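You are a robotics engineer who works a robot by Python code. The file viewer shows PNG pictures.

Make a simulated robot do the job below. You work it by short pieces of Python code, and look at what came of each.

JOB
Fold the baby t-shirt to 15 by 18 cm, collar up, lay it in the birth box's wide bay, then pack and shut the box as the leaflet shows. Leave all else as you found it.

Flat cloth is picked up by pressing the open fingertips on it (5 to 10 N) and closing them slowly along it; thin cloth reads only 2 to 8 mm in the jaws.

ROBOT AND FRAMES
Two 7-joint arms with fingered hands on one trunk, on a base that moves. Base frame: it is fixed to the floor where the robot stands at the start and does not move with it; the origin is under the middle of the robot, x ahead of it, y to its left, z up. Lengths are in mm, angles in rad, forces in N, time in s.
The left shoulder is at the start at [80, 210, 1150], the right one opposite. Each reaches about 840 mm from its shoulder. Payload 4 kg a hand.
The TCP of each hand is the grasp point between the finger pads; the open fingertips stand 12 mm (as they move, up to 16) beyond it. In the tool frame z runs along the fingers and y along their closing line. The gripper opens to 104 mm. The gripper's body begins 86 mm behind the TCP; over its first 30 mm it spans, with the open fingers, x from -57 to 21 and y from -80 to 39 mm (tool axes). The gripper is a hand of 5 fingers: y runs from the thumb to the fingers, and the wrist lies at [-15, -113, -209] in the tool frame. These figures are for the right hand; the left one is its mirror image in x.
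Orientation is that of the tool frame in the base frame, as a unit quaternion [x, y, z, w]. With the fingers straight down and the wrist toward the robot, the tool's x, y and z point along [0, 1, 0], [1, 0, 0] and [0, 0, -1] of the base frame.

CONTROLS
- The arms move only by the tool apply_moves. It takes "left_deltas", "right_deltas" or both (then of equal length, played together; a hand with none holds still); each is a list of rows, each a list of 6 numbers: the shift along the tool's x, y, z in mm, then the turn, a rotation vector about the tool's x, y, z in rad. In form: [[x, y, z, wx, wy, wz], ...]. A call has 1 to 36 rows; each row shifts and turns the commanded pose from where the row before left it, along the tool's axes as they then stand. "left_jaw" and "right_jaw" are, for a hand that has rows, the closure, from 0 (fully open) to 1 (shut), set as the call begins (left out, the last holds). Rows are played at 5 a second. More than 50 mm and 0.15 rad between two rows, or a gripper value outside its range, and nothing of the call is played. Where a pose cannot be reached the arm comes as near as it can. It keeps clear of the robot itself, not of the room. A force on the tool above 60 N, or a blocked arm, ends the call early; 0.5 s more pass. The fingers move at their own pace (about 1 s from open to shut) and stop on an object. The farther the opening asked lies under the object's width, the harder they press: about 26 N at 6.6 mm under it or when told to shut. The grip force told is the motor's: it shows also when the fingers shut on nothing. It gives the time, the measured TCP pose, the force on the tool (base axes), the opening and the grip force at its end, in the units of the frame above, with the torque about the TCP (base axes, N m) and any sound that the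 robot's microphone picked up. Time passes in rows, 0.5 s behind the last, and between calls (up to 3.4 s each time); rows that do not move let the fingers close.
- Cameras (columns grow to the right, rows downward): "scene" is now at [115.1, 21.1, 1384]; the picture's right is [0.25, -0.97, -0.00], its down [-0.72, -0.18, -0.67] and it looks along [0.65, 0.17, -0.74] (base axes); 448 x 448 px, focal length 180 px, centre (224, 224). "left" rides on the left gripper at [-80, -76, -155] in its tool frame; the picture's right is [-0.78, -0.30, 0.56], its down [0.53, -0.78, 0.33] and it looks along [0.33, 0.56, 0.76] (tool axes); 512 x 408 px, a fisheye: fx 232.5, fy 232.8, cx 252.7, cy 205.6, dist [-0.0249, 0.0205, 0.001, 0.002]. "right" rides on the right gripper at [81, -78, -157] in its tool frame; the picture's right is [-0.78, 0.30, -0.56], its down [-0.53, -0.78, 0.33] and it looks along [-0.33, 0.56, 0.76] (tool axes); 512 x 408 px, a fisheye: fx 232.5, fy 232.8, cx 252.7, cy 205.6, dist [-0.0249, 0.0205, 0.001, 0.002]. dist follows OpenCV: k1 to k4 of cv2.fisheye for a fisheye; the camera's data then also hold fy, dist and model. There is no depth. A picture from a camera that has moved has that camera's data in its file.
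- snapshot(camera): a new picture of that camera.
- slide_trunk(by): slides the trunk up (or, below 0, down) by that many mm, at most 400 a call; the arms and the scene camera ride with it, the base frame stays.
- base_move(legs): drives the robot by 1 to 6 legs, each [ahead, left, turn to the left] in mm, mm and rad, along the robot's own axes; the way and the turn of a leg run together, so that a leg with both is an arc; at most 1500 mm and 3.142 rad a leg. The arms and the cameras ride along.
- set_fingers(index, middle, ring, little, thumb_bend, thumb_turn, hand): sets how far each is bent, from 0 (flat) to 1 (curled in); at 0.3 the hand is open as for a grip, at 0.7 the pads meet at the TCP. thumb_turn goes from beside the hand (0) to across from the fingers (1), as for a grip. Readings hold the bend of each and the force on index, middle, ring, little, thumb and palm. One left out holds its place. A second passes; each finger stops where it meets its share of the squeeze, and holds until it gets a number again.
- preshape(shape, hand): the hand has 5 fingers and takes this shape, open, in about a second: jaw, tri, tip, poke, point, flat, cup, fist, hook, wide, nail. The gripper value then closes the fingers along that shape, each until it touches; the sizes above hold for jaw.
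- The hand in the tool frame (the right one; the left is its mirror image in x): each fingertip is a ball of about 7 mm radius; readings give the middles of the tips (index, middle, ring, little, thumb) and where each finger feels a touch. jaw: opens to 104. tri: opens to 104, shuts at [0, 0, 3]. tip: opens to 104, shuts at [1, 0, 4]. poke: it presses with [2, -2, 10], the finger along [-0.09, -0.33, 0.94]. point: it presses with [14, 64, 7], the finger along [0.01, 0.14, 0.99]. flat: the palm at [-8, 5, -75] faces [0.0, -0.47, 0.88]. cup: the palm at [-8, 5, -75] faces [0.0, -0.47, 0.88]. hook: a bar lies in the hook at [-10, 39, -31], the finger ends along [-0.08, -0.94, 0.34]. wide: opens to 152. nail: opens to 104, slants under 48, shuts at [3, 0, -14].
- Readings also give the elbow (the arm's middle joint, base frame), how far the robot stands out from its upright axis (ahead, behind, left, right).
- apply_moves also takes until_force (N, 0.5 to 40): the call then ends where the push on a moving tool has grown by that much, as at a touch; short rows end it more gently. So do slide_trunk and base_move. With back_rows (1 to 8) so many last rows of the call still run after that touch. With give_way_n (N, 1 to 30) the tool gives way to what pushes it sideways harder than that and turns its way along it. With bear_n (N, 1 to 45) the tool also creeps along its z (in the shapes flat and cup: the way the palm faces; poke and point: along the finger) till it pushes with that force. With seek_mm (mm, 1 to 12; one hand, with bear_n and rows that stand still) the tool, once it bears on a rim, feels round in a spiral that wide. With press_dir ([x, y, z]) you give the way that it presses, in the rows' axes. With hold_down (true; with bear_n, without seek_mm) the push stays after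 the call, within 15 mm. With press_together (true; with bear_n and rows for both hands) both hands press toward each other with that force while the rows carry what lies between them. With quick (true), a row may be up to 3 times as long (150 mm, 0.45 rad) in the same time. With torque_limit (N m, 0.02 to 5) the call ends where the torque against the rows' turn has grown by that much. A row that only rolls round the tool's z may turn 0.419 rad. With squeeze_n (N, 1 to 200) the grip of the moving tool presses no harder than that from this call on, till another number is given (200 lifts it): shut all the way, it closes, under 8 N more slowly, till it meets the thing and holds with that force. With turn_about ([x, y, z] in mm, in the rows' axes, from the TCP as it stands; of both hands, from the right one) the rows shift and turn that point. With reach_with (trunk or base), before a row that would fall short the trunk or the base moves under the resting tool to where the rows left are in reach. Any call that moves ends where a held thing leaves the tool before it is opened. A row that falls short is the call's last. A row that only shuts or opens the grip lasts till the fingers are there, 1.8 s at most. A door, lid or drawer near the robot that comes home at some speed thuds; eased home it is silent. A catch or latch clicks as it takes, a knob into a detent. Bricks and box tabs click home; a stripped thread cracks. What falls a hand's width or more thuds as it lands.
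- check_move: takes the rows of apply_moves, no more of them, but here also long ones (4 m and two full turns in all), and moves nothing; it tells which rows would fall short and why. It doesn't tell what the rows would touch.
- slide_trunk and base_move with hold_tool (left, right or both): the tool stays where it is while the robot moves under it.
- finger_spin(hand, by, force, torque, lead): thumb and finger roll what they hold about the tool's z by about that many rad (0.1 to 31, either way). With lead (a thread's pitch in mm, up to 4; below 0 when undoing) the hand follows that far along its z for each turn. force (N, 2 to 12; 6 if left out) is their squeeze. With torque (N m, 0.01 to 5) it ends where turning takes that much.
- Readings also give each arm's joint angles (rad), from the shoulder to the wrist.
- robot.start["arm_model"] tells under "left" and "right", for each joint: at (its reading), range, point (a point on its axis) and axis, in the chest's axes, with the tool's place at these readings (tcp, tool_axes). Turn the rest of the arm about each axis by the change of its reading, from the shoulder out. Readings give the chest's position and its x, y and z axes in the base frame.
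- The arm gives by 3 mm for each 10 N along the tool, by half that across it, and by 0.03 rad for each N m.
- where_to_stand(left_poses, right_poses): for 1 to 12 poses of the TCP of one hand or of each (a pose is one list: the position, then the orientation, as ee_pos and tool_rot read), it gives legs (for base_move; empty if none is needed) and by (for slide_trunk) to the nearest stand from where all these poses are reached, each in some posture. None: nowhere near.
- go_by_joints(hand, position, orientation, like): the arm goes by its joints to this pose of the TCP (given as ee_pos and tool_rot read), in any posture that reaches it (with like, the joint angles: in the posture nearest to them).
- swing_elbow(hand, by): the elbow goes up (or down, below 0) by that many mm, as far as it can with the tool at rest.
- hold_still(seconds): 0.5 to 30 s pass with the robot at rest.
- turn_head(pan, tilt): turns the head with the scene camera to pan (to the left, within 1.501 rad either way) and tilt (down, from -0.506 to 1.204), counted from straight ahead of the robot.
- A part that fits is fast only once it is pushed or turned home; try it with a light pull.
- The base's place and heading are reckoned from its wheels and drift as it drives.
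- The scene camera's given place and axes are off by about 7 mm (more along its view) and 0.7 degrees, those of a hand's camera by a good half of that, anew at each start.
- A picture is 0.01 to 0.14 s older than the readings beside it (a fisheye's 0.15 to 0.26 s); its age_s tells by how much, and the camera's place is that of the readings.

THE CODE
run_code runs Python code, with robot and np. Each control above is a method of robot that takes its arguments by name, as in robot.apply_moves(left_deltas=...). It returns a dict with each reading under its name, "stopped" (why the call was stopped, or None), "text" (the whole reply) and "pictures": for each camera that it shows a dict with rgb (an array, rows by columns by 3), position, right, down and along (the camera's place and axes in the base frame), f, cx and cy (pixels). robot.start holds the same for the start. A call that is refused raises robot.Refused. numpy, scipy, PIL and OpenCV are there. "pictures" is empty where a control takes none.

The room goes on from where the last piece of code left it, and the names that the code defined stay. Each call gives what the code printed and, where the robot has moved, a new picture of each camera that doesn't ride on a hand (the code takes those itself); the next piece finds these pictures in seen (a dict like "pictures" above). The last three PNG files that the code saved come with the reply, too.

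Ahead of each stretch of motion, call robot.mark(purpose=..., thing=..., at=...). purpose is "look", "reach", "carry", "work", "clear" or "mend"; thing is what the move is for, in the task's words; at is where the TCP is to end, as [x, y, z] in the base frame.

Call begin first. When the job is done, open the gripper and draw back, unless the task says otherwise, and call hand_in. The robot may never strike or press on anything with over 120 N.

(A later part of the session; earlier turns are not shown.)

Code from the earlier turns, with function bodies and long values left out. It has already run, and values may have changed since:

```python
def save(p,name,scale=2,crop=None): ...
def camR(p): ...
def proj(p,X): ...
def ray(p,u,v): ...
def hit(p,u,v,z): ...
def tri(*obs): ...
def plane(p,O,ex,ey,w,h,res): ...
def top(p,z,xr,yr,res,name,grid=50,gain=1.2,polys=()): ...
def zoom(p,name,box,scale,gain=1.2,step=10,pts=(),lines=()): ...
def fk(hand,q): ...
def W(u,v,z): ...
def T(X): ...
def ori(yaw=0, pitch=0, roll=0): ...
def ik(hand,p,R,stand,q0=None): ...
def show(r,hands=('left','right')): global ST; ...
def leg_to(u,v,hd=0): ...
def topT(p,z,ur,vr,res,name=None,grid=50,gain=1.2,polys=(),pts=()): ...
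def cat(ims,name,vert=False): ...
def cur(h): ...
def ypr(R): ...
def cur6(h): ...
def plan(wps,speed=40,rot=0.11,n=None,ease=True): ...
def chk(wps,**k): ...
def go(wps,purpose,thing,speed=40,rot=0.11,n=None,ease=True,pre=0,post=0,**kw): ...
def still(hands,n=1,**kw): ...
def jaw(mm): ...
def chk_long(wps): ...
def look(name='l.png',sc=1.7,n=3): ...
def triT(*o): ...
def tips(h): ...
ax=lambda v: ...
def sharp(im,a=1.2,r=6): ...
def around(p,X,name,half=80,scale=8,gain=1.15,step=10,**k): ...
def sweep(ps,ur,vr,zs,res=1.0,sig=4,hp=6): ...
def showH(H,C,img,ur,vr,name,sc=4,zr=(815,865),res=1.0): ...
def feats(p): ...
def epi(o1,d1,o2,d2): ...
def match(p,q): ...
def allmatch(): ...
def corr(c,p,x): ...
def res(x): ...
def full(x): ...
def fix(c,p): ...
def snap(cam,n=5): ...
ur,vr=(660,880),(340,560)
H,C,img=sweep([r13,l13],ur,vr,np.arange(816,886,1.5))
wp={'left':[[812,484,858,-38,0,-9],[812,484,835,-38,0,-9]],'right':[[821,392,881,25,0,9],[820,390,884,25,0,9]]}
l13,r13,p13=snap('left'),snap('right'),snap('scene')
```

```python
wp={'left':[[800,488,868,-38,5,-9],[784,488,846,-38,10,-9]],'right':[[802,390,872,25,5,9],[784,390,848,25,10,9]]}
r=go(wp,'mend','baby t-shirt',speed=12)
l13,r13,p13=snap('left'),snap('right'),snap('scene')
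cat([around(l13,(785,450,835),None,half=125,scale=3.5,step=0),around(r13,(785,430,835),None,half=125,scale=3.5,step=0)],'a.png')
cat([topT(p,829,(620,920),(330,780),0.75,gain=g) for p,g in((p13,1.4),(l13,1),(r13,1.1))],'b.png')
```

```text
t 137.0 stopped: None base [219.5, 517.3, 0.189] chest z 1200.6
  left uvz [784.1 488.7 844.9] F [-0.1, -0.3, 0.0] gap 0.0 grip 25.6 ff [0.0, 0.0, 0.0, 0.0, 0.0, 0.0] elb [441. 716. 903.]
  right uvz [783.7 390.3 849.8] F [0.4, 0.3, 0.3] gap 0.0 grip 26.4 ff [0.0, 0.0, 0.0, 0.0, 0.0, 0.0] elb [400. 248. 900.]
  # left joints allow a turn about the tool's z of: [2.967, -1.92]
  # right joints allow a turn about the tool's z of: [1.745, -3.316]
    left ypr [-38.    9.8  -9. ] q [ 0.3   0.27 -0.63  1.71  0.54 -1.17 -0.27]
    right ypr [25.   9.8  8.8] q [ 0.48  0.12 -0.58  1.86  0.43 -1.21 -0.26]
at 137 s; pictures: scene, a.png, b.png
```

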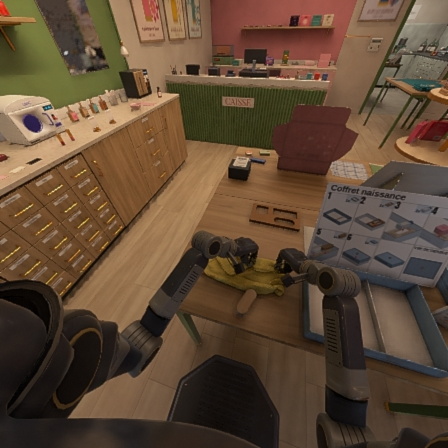

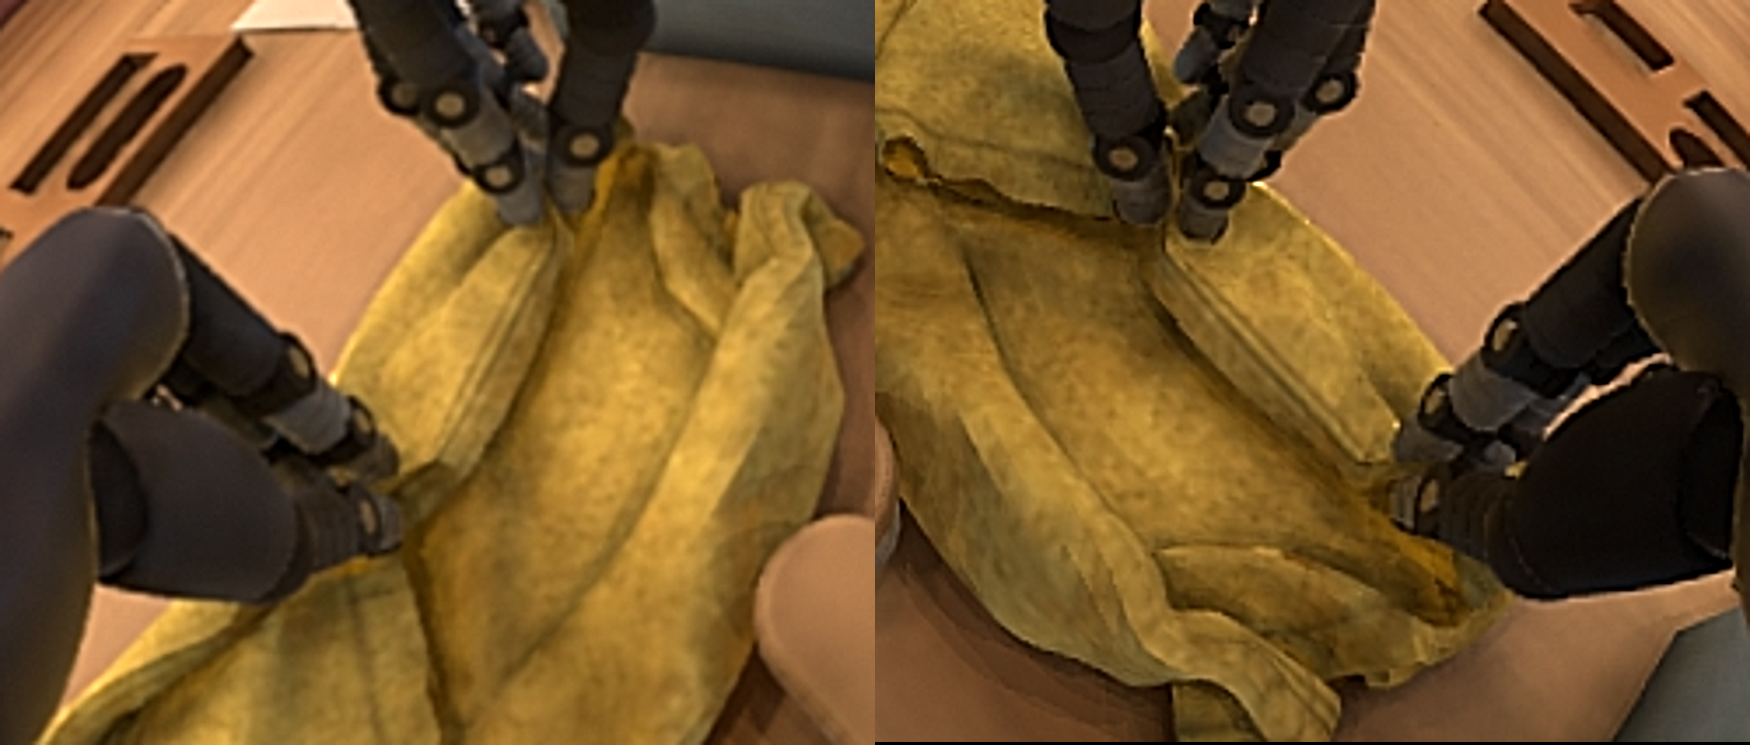

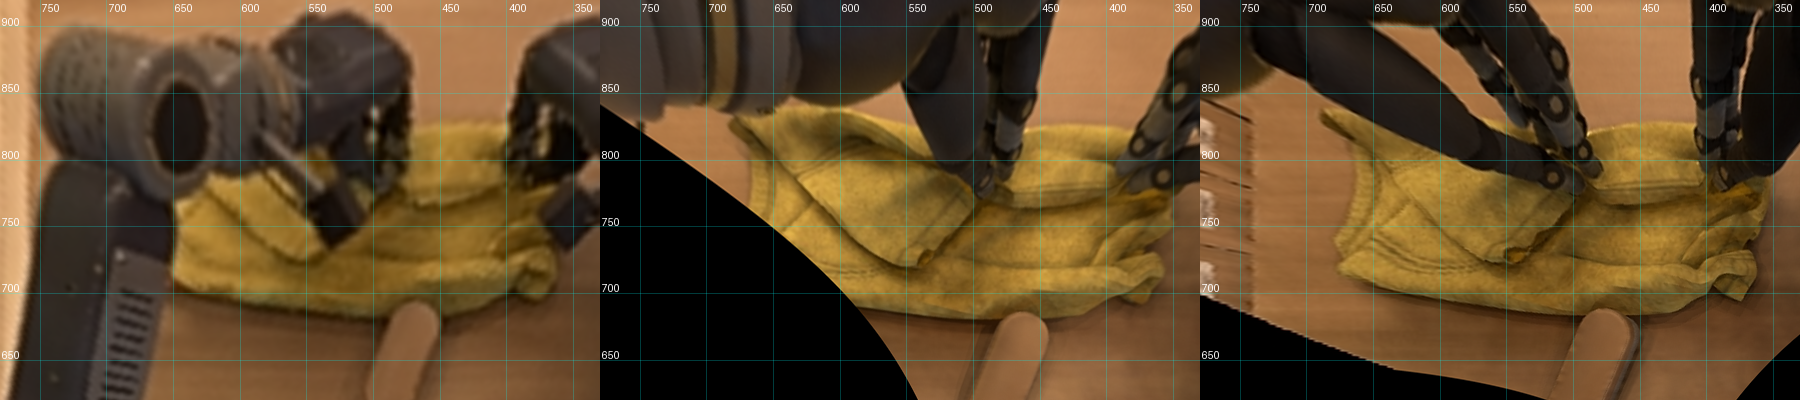

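```python
r=go({'left':[[793,490,844,-38,8,-9]],'right':[[792,390,846,25,8,9]]},'mend','baby t-shirt',n=2)
wp={'left':[[794,491,868,-40,6,-8],[815,480,915,-70,0,-4],[830,450,925,-90,0,0]],'right':[[791,389,870,25,6,8],[735,375,915,35,3,4],[675,360,925,45,0,0]]}
chk(wp,speed=30)
r=go(wp,'clear','baby t-shirt',speed=30,pre=3,left_jaw=jaw(26),right_jaw=jaw(26))
l14,r14,p14=snap('left'),snap('right'),snap('scene')
around(l14,(765,470,835),'l.png',half=150,scale=4.4,step=0)
cat([topT(p,829,(620,920),(330,780),0.75,gain=g) for p,g in((p14,1.4),(l14,1),(r14,1.1))],'b.png')
```

```text
t 137.9 stopped: None base [219.5, 517.3, 0.189] chest z 1200.6
  left uvz [792.9 489.8 844.3] F [0.6, 0.1, 0.4] gap 0.0 grip 25.5 ff [0.0, 0.0, 0.0, 0.0, 0.1, 0.1] elb [457. 719. 908.]
  right uvz [790.6 389.1 845.8] F [-0.4, -0.2, 0.2] gap 0.0 grip 25.8 ff [0.0, 0.0, 0.0, 0.1, 0.0, 0.1] elb [417. 242. 900.]
  # left joints allow a turn about the tool's z of: [2.967, -1.92]
  # right joints allow a turn about the tool's z of: [1.745, -3.316]
    left ypr [-38.1   8.2  -8.8] q [ 0.28  0.32 -0.63  1.66  0.55 -1.19 -0.25]
    right ypr [24.9  7.8  9.2] q [ 0.46  0.17 -0.58  1.82  0.44 -1.23 -0.22]
11 rows: every row is in reach
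left fingertips at the last pose, as now bent (base frame): [[735.0, 582.0, 919.0], [752.0, 585.0, 919.0], [767.0, 593.0, 924.0], [782.0, 594.0, 936.0], [738.0, 597.0, 920.0]]
right fingertips at the last pose, as now bent (base frame): [[600.0, 478.0, 920.0], [611.0, 468.0, 919.0], [626.0, 456.0, 924.0], [639.0, 449.0, 936.0], [598.0, 465.0, 920.0]]
t 141.8 stopped: None base [219.5, 517.3, 0.189] chest z 1200.1
  left uvz [829.  449.1 924.5] F [0.2, -0.1, 0.3] gap 25.7 grip 0.1 ff [0.0, 0.0, 0.1, 0.0, 0.0, 0.0] elb [ 614.  714. 1012.]
  right uvz [675.2 361.9 925.6] F [0.1, 0.0, 0.0] gap 26.1 grip 0.2 ff [0.0, 0.0, 0.0, 0.0, 0.1, 0.0] elb [417. 235. 900.]
  # left joints allow a turn about the tool's z of: [1.222, -3.491]
  # right joints allow a turn about the tool's z of: [1.047, -3.665]
    left ypr [-89.9  -0.   -0.5] q [ 0.05  0.94 -0.63  1.15  1.08 -1.57 -0.92]
    right ypr [45.3  0.3 -0. ] q [ 0.58  0.18 -0.63  2.25  0.53 -1.82 -0.42]
at 142 s; pictures: scene, l.png, b.png
```

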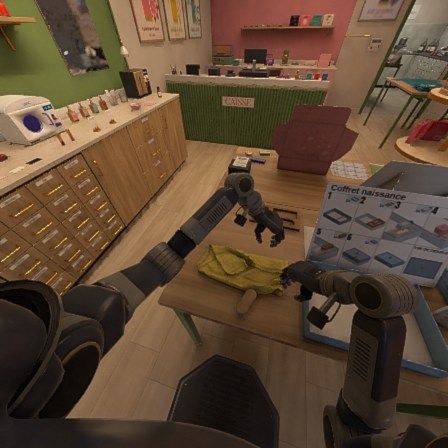

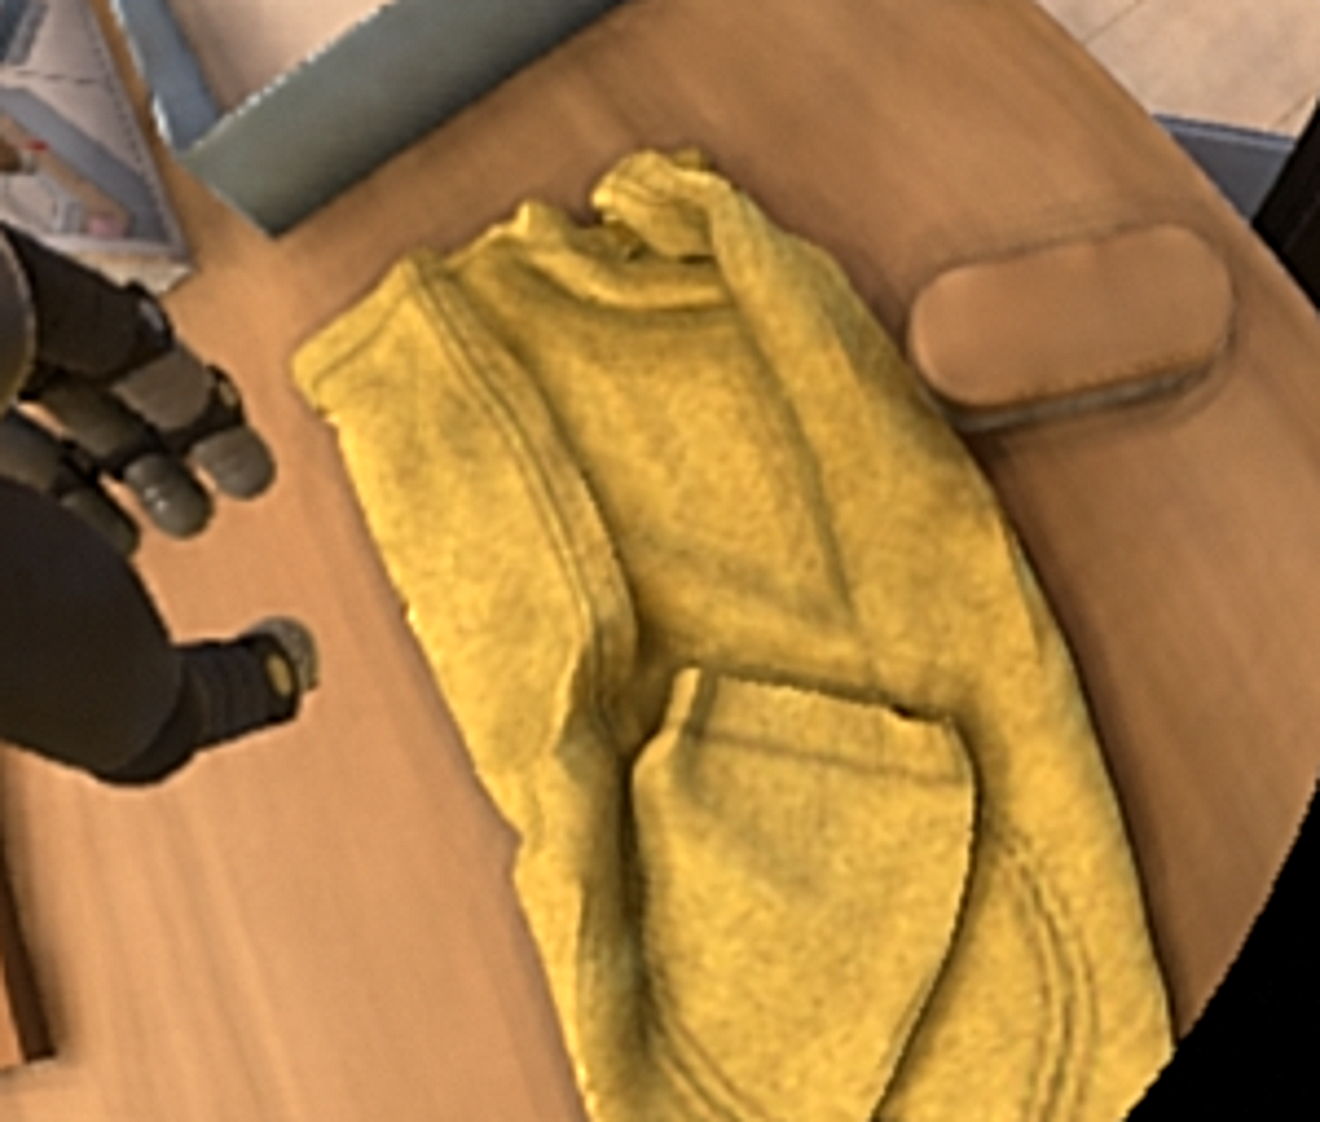

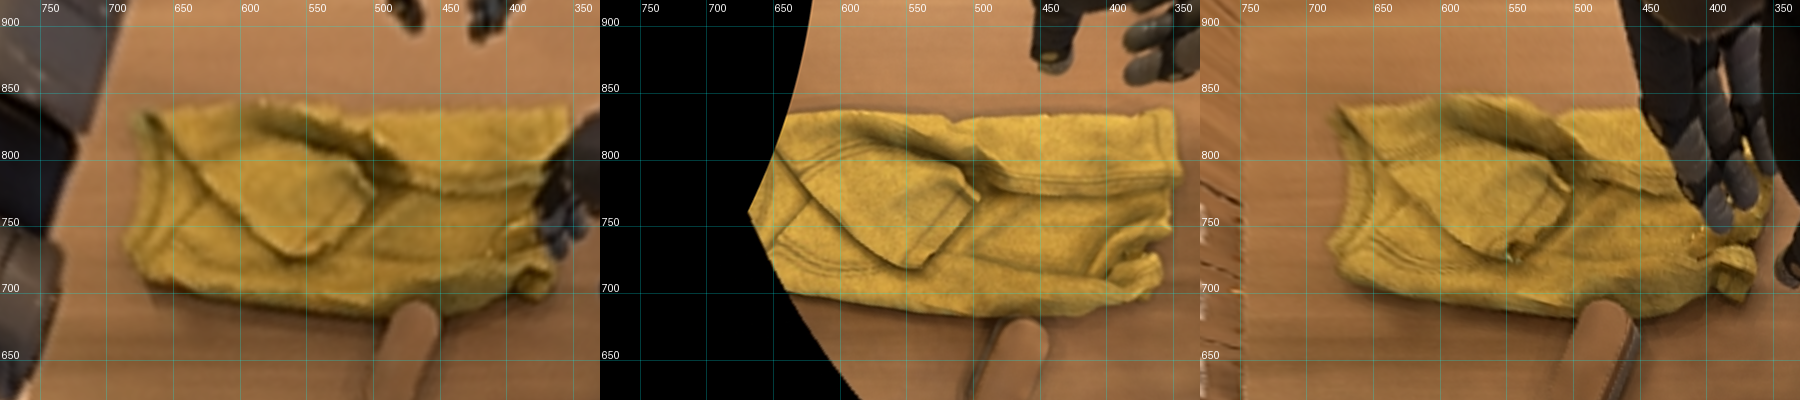

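```python
wp={'left':[[820,385,890,-90,0,-3],[814,364,860,-90,0,-4],[814,364,837,-90,0,-4]],'right':[[695,372,900,68,0,-3],[706,376,872,78,0,-4],[707,377,850,78,0,-4]]}
chk(wp,speed=22)
chk_long({'left':wp['left']+[[814,364,833,-90,0,-4],[820,420,940,-90,8,-4],[822,510,975,-90,15,-4],[822,655,860,-90,22,-4]],'right':wp['right']+[[707,377,835,78,0,-4],[700,430,940,78,0,-4],[698,515,975,78,0,-4],[700,660,860,78,0,-4]]})
```

```text
8 rows: every row is in reach
left fingertips at the last pose, as now bent (base frame): [[738.0, 481.0, 833.0], [755.0, 484.0, 832.0], [772.0, 486.0, 835.0], [787.0, 488.0, 846.0], [737.0, 522.0, 833.0]]
right fingertips at the last pose, as now bent (base frame): [[627.0, 513.0, 844.0], [644.0, 512.0, 845.0], [660.0, 511.0, 850.0], [674.0, 513.0, 863.0], [631.0, 471.0, 845.0]]
every row is in reach
left fingertips at the last pose, as now bent (base frame): [[695.0, 769.0, 863.0], [711.0, 771.0, 862.0], [728.0, 775.0, 865.0], [743.0, 780.0, 876.0], [694.0, 808.0, 848.0]]
right fingertips at the last pose, as now bent (base frame): [[571.0, 790.0, 853.0], [588.0, 790.0, 855.0], [605.0, 789.0, 860.0], [619.0, 791.0, 873.0], [576.0, 749.0, 855.0]]
at 142 s; pictures: scene
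```

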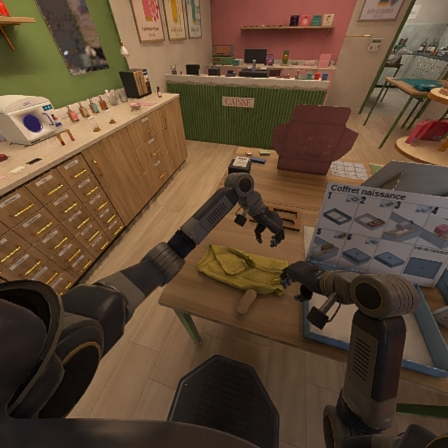

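```python
wp={'left':[[820,385,890,-90,0,-3],[814,364,862,-90,0,-4]],'right':[[695,372,905,68,0,-3],[707,377,872,78,0,-4]]}
r=go(wp,'reach','baby t-shirt',speed=25,right_jaw=jaw(34),left_jaw=jaw(26))
l15,r15=snap('left'),snap('right')
pr=[W(t[0],t[1],826) for t in np.r_[tips('right')[[0,1,2,4]],tips('left')[[0,1,2,4]]]]
cat([around(l15,(770,385,835),None,half=105,scale=4.2,pts=pr),around(r15,(740,385,835),None,half=105,scale=4.2,pts=pr)],'a.png')
```

```text
t 143.7 stopped: None base [219.5, 517.3, 0.189] chest z 1199.5
  left uvz [816.1 365.2 861.2] F [-0.1, -1.0, -0.1] gap 25.7 grip 0.1 ff [0.0, 0.0, 0.0, 0.0, 0.0, 0.0] elb [ 613.  668. 1010.]
  right uvz [707.1 374.4 869.8] F [0.6, 0.3, 0.0] gap 33.0 grip 0.1 ff [0.0, 0.0, 0.1, 0.0, 0.0, 0.0] elb [441. 218. 904.]
  # left joints allow a turn about the tool's z of: [0.698, -1.745]
  # right joints allow a turn about the tool's z of: [2.094, -1.92]
    left ypr [-89.7   0.1  -3.6] q [-0.15  0.93 -0.66  0.93  1.07 -1.36 -0.91]
    right ypr [77.9  0.1 -3.8] q [ 0.58  0.29 -0.65  1.9   0.78 -1.75 -1.  ]
at 144 s; pictures: scene, a.png
```

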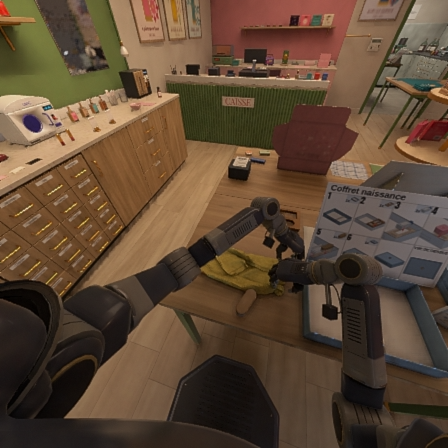

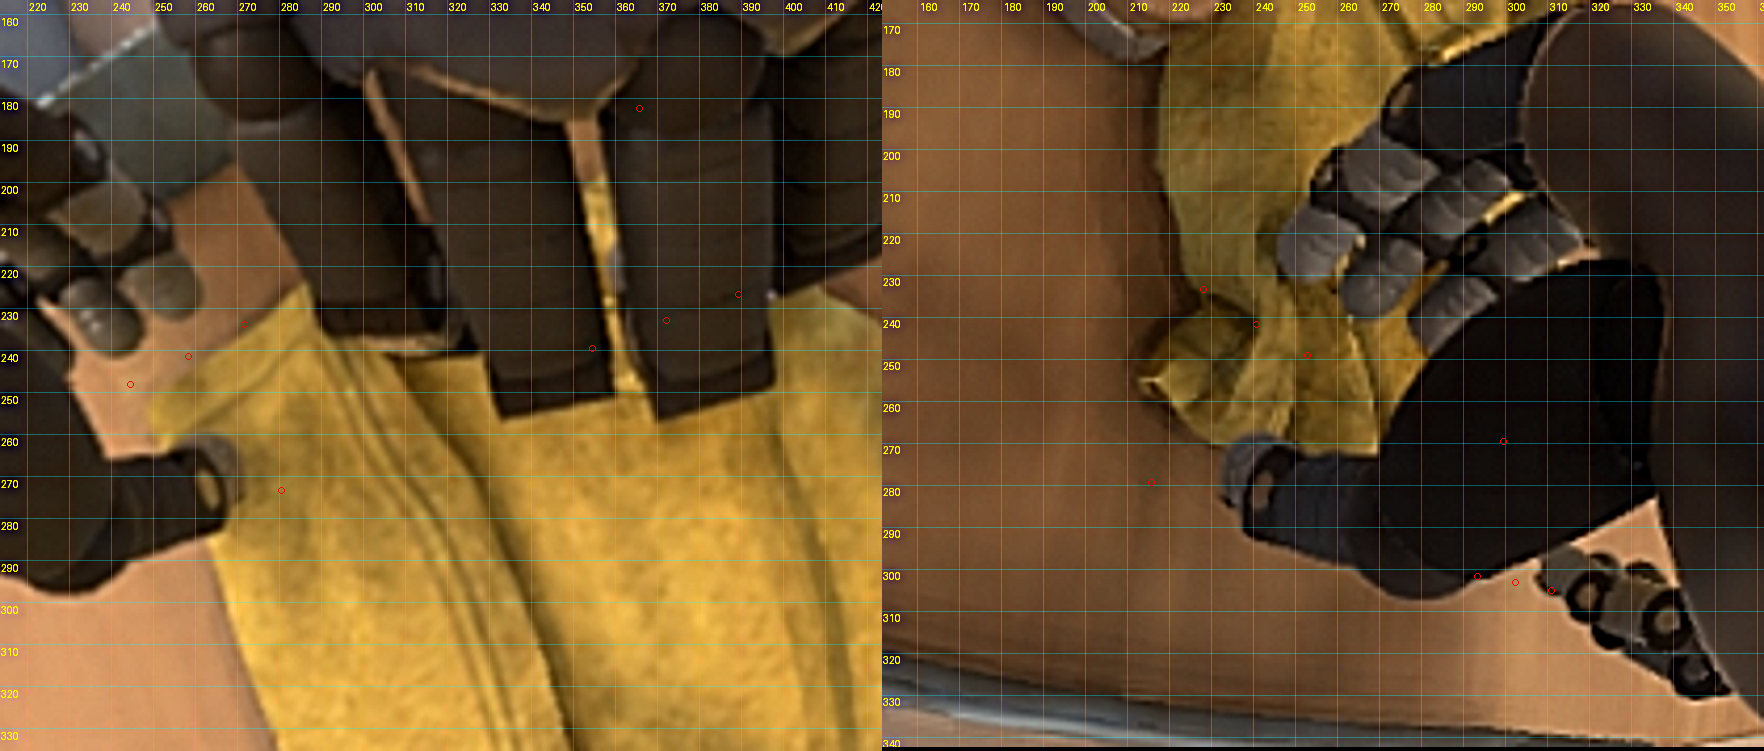

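```python
r=go({'left':[[815,366,836,-90,0,-4]],'right':[[712,378,837,78,0,-4]]},'reach','baby t-shirt',n=4)
robot.mark(purpose='work',thing='baby t-shirt',at=W(815,366,833).tolist())
r=still(['left','right'],2,bear_n=5)
r=still(['left','right'],9,bear_n=5,left_jaw=1,right_jaw=1)
r=go({'left':[[817,368,850,-90,0,-4],[822,380,880,-90,3,-4]],'right':[[708,379,852,78,0,-4],[698,390,882,80,0,-4]]},'work','baby t-shirt',speed=14)
l15,r15,p15=snap('left'),snap('right'),snap('scene')
cat([around(l15,(770,430,845),None,half=125,scale=3.5,step=0),around(r15,(740,420,845),None,half=125,scale=3.5,step=0)],'a.png')
around(p15,(760,480,840),'b.png',half=65,scale=8,step=0,gain=1.5)
```

```text
t 144.9 stopped: None base [219.5, 517.3, 0.189] chest z 1199.5
  left uvz [814.2 368.1 837.9] F [0.3, -0.1, 0.5] gap 25.8 grip 0.0 ff [0.1, 0.1, 0.1, 0.0, 0.1, 0.0] elb [ 610.  667. 1003.]
  right uvz [712.4 379.  836.2] F [-0.4, -0.4, 0.7] gap 33.0 grip 0.1 ff [0.0, 0.1, 0.1, 0.0, 0.0, 0.1] elb [426. 228. 903.]
  # left joints allow a turn about the tool's z of: [0.524, -1.745]
  # right joints allow a turn about the tool's z of: [2.269, -1.745]
    left ypr [-90.4   0.3  -4.2] q [-0.16  0.91 -0.66  0.88  1.08 -1.33 -0.97]
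    right ypr [77.8 -0.  -4.2] q [ 0.59  0.22 -0.66  1.84  0.73 -1.67 -1.08]
t 145.7 stopped: None base [219.5, 517.3, 0.189] chest z 1199.9
  left uvz [814.2 366.4 834.8] F [0.5, 0.4, 3.2] gap 26.9 grip 0.1 ff [0.0, 0.0, 0.1, 0.0, 0.0, 0.0] elb [ 609.  666. 1002.]
  right uvz [711.9 378.7 837.2] F [-0.8, 0.0, 3.1] gap 33.0 grip 0.0 ff [0.0, 0.0, 0.0, 0.0, 0.0, 0.0] elb [425. 230. 904.]
  # left joints allow a turn about the tool's z of: [0.524, -1.745]
  # right joints allow a turn about the tool's z of: [2.269, -1.745]
t 148.4 stopped: None base [219.5, 517.3, 0.189] chest z 1199.8
  left uvz [814.3 366.9 834.8] F [0.0, 0.8, 5.1] gap 0.0 grip 25.8 ff [0.0, 0.0, 0.0, 0.1, 0.0, 0.0] elb [ 609.  666. 1002.]
  right uvz [711.5 378.9 836.4] F [0.5, -0.8, 4.7] gap 0.1 grip 26.1 ff [0.0, 0.0, 0.0, 0.0, 0.0, 0.0] elb [425. 230. 904.]
  # left joints allow a turn about the tool's z of: [0.524, -1.745]
  # right joints allow a turn about the tool's z of: [2.269, -1.745]
t 150.1 stopped: None base [219.5, 517.3, 0.189] chest z 1199.6
  left uvz [823.1 379.2 877.2] F [-0.2, 0.4, -0.1] gap 0.0 grip 26.2 ff [0.1, 0.1, 0.1, 0.0, 0.0, 0.0] elb [ 611.  674. 1007.]
  right uvz [698.7 391.  878.2] F [0.7, -0.1, 0.8] gap 0.1 grip 26.4 ff [0.0, 0.1, 0.0, 0.0, 0.0, 0.0] elb [444. 220. 908.]
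  # left joints allow a turn about the tool's z of: [0.698, -2.094]
  # right joints allow a turn about the tool's z of: [2.094, -2.967]
    left ypr [-89.9   3.2  -3.7] q [-0.11  0.92 -0.62  0.96  1.1  -1.4  -0.95]
    right ypr [80.1 -0.1 -3.8] q [ 0.54  0.29 -0.66  1.93  0.78 -1.77 -0.96]
at 150 s; pictures: scene, a.png, b.png
```

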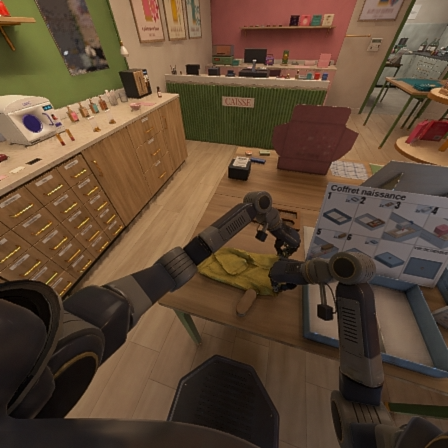

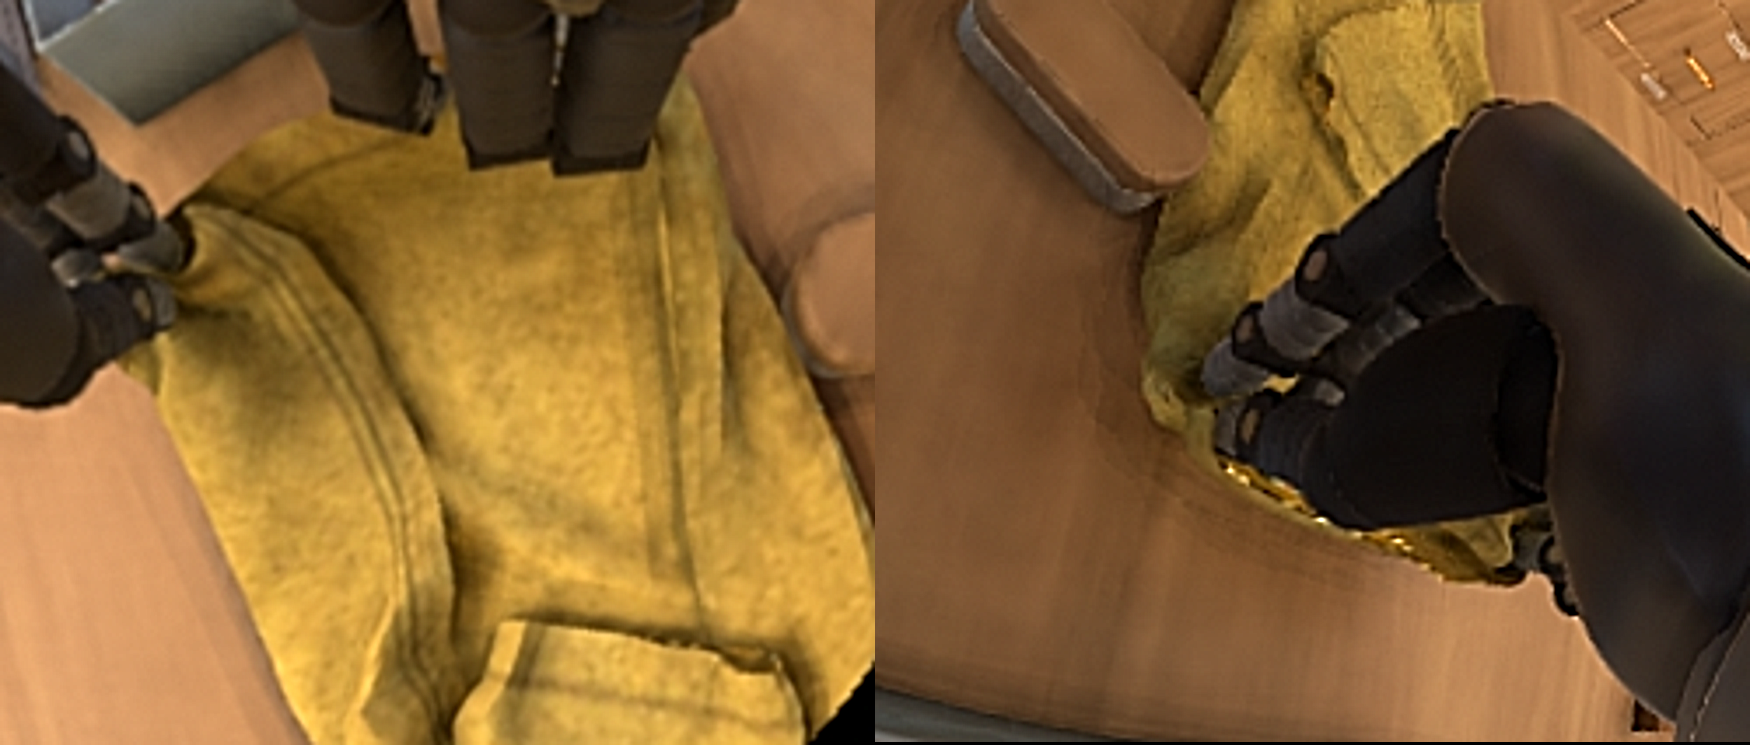

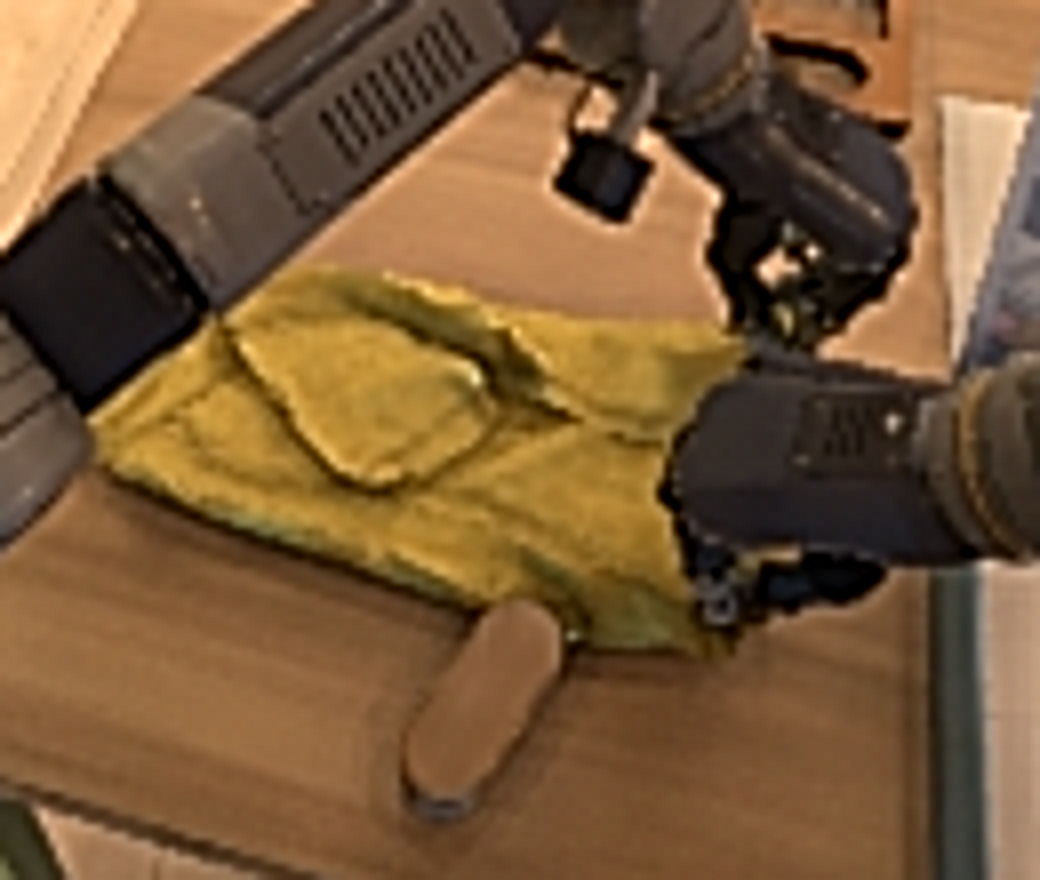

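```python
arc=[(415,925,8),(465,955,13),(520,962,18),(575,945,22)]
wp={'left':[[824,v,z,-90,p,-4] for v,z,p in arc],'right':[[699,v+8,z,82,-p*0.3,-4] for v,z,p in arc]}
chk(wp,speed=22)
r=go(wp,'work','baby t-shirt',speed=22)
l15,r15,p15=snap('left'),snap('right'),snap('scene')
cat([around(l15,(770,570,865),None,half=135,scale=3.3,step=0),around(r15,(740,560,865),None,half=135,scale=3.3,step=0)],'a.png')
around(p15,(760,560,840),'b.png',half=65,scale=8,step=0,gain=1.5)
```

```text
13 rows: every row is in reach
left fingertips at the last pose, as now bent (base frame): [[704.0, 705.0, 943.0], [723.0, 710.0, 941.0], [738.0, 714.0, 943.0], [753.0, 719.0, 954.0], [709.0, 716.0, 940.0]]
right fingertips at the last pose, as now bent (base frame): [[580.0, 698.0, 939.0], [600.0, 696.0, 942.0], [614.0, 696.0, 947.0], [629.0, 701.0, 960.0], [589.0, 688.0, 943.0]]
t 154.0 stopped: None base [219.5, 517.3, 0.189] chest z 1201.2
  left uvz [825.2 578.  944.2] F [-0.2, 0.0, -0.3] gap 0.0 grip 25.6 ff [0.0, 0.1, 0.1, 0.0, 0.0, 0.1] elb [573. 771. 980.]
  right uvz [699.7 581.2 945. ] F [0.3, -0.2, 0.1] gap 0.1 grip 26.1 ff [0.0, 0.1, 0.0, 0.1, 0.0, 0.1] elb [590. 282. 978.]
  # left joints allow a turn about the tool's z of: [1.571, -2.443]
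  # right joints allow a turn about the tool's z of: [1.396, -2.618]
    left ypr [-89.7  22.   -4.2] q [ 0.36  0.83 -0.4   1.13  1.38 -1.78 -1.24]
    right ypr [81.7 -6.6 -4.3] q [-0.12  0.78 -0.74  1.67  0.73 -1.67 -0.31]
at 154 s; pictures: scene, a.png, b.png
```

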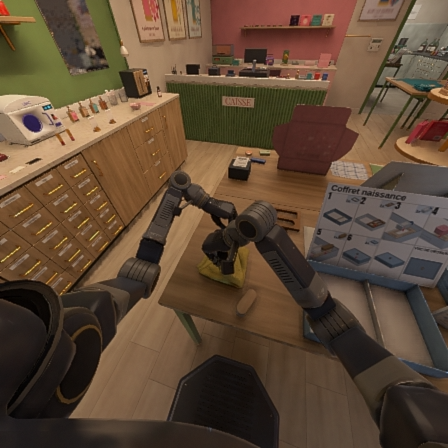

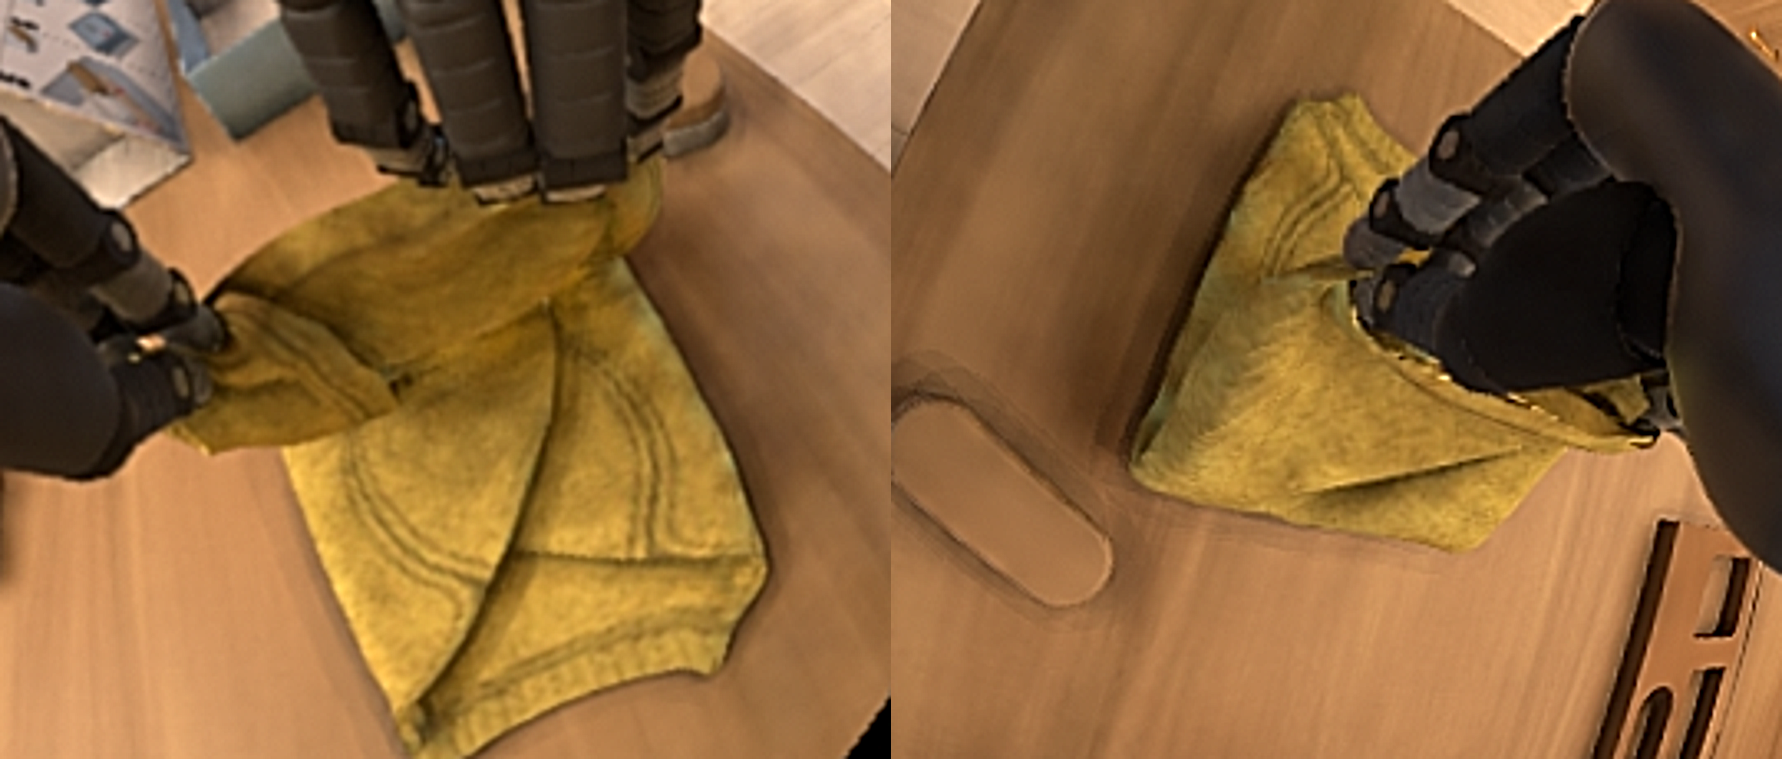

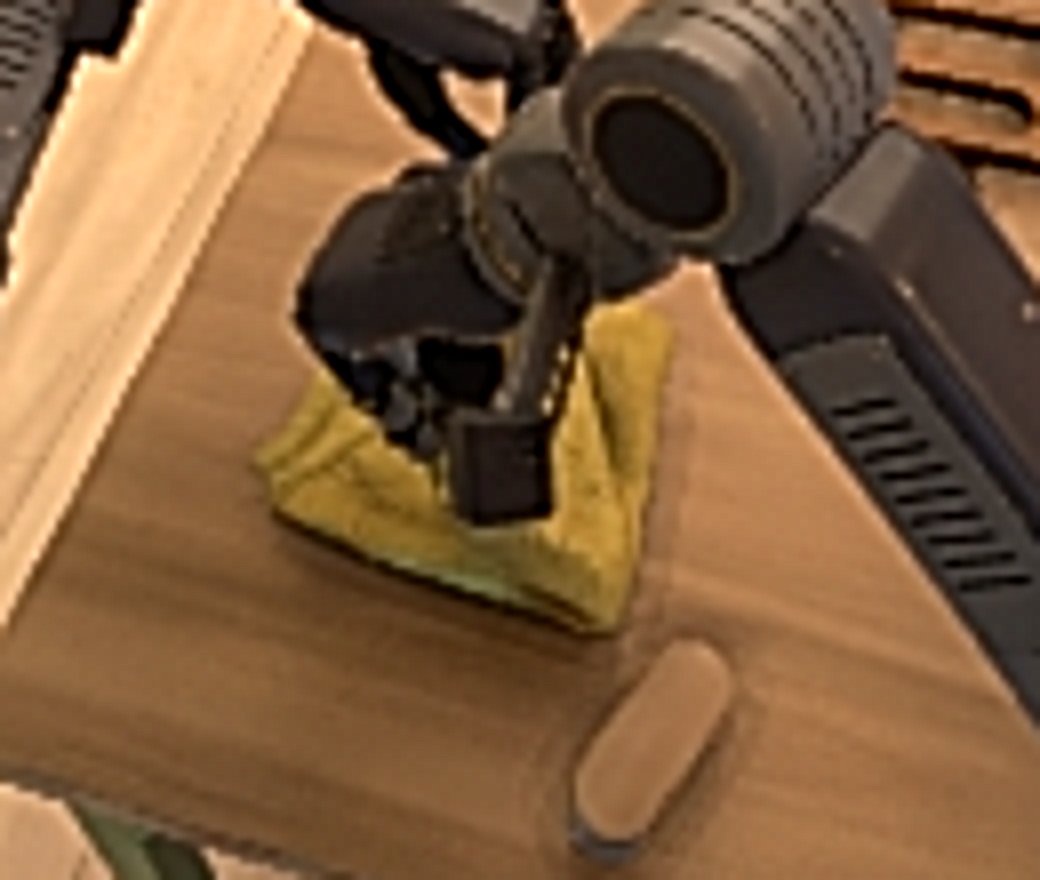

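```python
print('collar tips',T(hit(l15,*proj(l15,W(770,570,865))+np.array([(715-445.5)/3.3,(672-379)/3.3]),824)))
wp={'left':[[826,620,905,-90,24,-4],[827,645,854,-90,25,-4]],'right':[[703,627,905,82,-9,-4],[706,652,854,82,-10,-4]]}
chk(wp,speed=20)
r=go(wp,'work','baby t-shirt',speed=20)
l15,r15,p15=snap('left'),snap('right'),snap('scene')
cat([around(l15,(770,610,835),None,half=135,scale=3.3,step=0),around(r15,(750,590,835),None,half=135,scale=3.3,step=0)],'a.png')
cat([topT(p,830,(620,920),(430,780),0.6,gain=g) for p,g in((p15,1.4),(l15,1),(r15,1.1))],'b.png')
```

```text
collar tips [731.601 687.119 824.   ]
8 rows: every row is in reach
left fingertips at the last pose, as now bent (base frame): [[694.0, 771.0, 853.0], [714.0, 776.0, 851.0], [728.0, 780.0, 853.0], [743.0, 786.0, 864.0], [701.0, 782.0, 850.0]]
right fingertips at the last pose, as now bent (base frame): [[574.0, 769.0, 848.0], [594.0, 767.0, 850.0], [608.0, 767.0, 856.0], [623.0, 772.0, 868.0], [582.0, 759.0, 852.0]]
t 155.9 stopped: None base [219.5, 517.3, 0.189] chest z 1199.6
  left uvz [825.6 642.3 858. ] F [-0.5, -0.5, 0.5] gap 0.0 grip 25.7 ff [0.0, 0.0, 0.1, 0.0, 0.0, 0.1] elb [559. 784. 975.]
  right uvz [705.3 654.  854.9] F [0.2, 0.0, -0.2] gap 0.1 grip 26.0 ff [0.1, 0.1, 0.0, 0.0, 0.0, 0.0] elb [588. 317. 978.]
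  # left joints allow a turn about the tool's z of: [0.873, -2.443]
  # right joints allow a turn about the tool's z of: [1.745, -1.396]
    left ypr [-90.3  24.8  -4.1] q [ 0.45  0.79 -0.39  0.84  1.34 -1.8  -1.61]
    right ypr [ 82.4 -10.   -3.7] q [-0.3   0.8  -0.82  1.31  0.66 -1.4  -0.31]
at 156 s; pictures: scene, a.png, b.png
```

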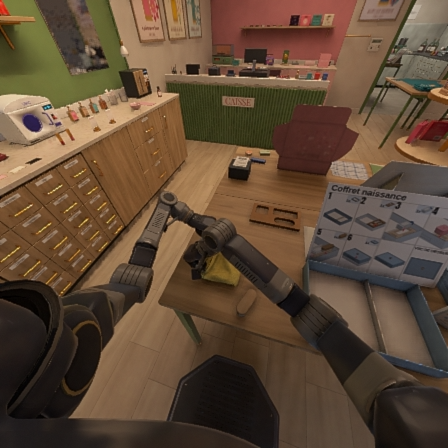

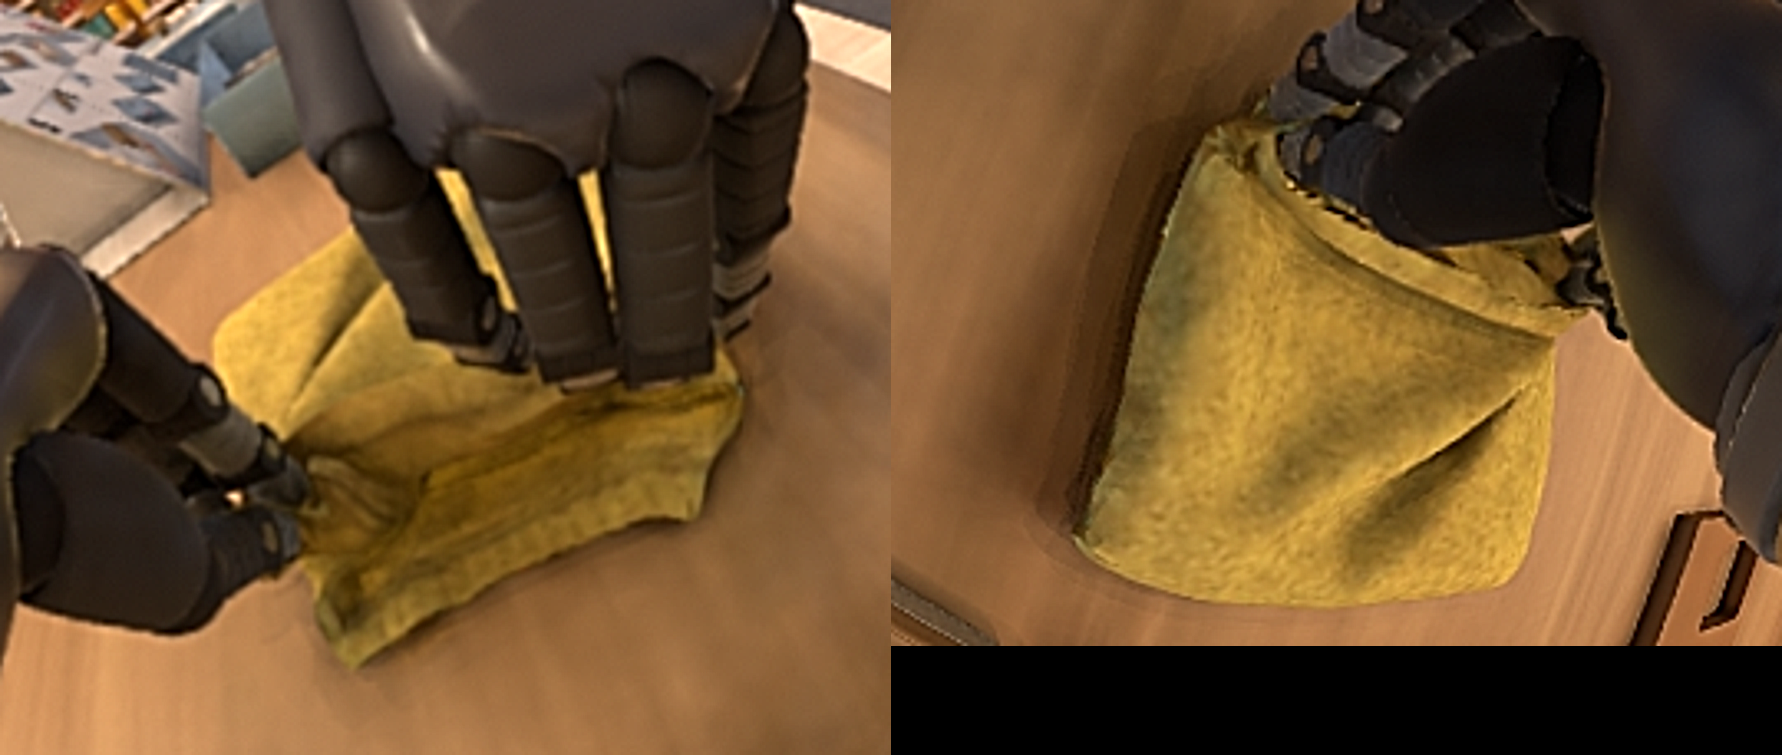

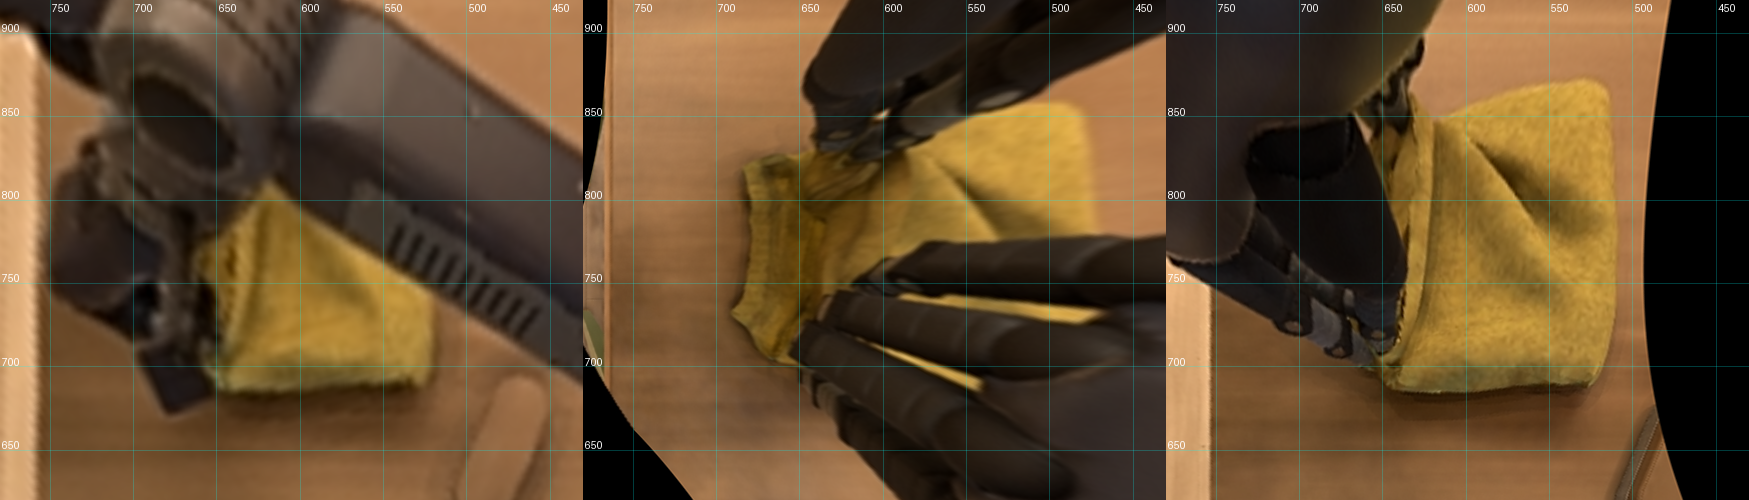

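```python
r=go({'left':[[826,648,849,-90,22,-4]],'right':[[708,655,848,82,-10,-4]]},'work','baby t-shirt',n=2)
wp={'left':[[826,660,853,-90,16,-4],[828,676,868,-90,10,-4],[835,670,925,-92,0,-3]],'right':[[708,668,851,82,-10,-4],[707,682,866,82,-8,-4],[690,630,925,70,0,-3]]}
chk(wp,speed=20)
r=go(wp,'clear','baby t-shirt',speed=20,pre=3,left_jaw=jaw(22),right_jaw=jaw(22))
l16,r16,p16=snap('left'),snap('right'),snap('scene')
cat([around(l16,(770,600,835),None,half=135,scale=3.3,step=0),around(r16,(770,590,835),None,half=135,scale=3.3,step=0)],'a.png')
cat([topT(p,835,(620,920),(430,780),0.6,gain=g) for p,g in((p16,1.4),(l16,1),(r16,1.1))],'b.png')
```

```text
t 156.7 stopped: None base [219.5, 517.3, 0.189] chest z 1199.6
  left uvz [825.6 647.4 847. ] F [0.7, -0.4, 0.8] gap 0.0 grip 26.3 ff [0.0, 0.0, 0.0, 0.0, 0.1, 0.0] elb [554. 785. 975.]
  right uvz [708.8 653.8 847. ] F [0.4, 0.5, 0.5] gap 0.1 grip 26.3 ff [0.0, 0.0, 0.1, 0.0, 0.0, 0.0] elb [588. 317. 977.]
  # left joints allow a turn about the tool's z of: [0.873, -2.269]
  # right joints allow a turn about the tool's z of: [1.745, -1.396]
    left ypr [-90.2  22.2  -3.8] q [ 0.46  0.78 -0.41  0.84  1.31 -1.78 -1.61]
    right ypr [ 81.8 -10.3  -4.3] q [-0.31  0.79 -0.82  1.29  0.64 -1.38 -0.31]
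8 rows: every row is in reach
left fingertips at the last pose, as now bent (base frame): [[699.0, 802.0, 921.0], [718.0, 807.0, 920.0], [733.0, 810.0, 923.0], [749.0, 810.0, 934.0], [705.0, 813.0, 921.0]]
right fingertips at the last pose, as now bent (base frame): [[563.0, 746.0, 919.0], [582.0, 739.0, 921.0], [596.0, 736.0, 926.0], [611.0, 735.0, 939.0], [569.0, 733.0, 922.0]]
t 160.0 stopped: None base [219.5, 517.3, 0.189] chest z 1200.6
  left uvz [834.1 669.9 923.9] F [0.1, -0.5, 0.5] gap 23.3 grip 0.0 ff [0.1, 0.1, 0.0, 0.0, 0.0, 0.0] elb [ 587.  801. 1012.]
  right uvz [687.9 629.6 926. ] F [-0.4, -0.4, -0.7] gap 23.2 grip 0.1 ff [0.1, 0.2, 0.0, 0.0, 0.1, 0.0] elb [566. 291. 958.]
  # left joints allow a turn about the tool's z of: [1.571, -2.269]
  # right joints allow a turn about the tool's z of: [1.396, -2.618]
    left ypr [-91.7  -0.1  -3.1] q [ 0.45  0.95 -0.54  1.09  1.15 -1.89 -1.31]
    right ypr [69.9  0.3 -2.9] q [-0.21  0.69 -0.76  1.68  0.53 -1.49 -0.06]
at 160 s; pictures: scene, a.png, b.png
```

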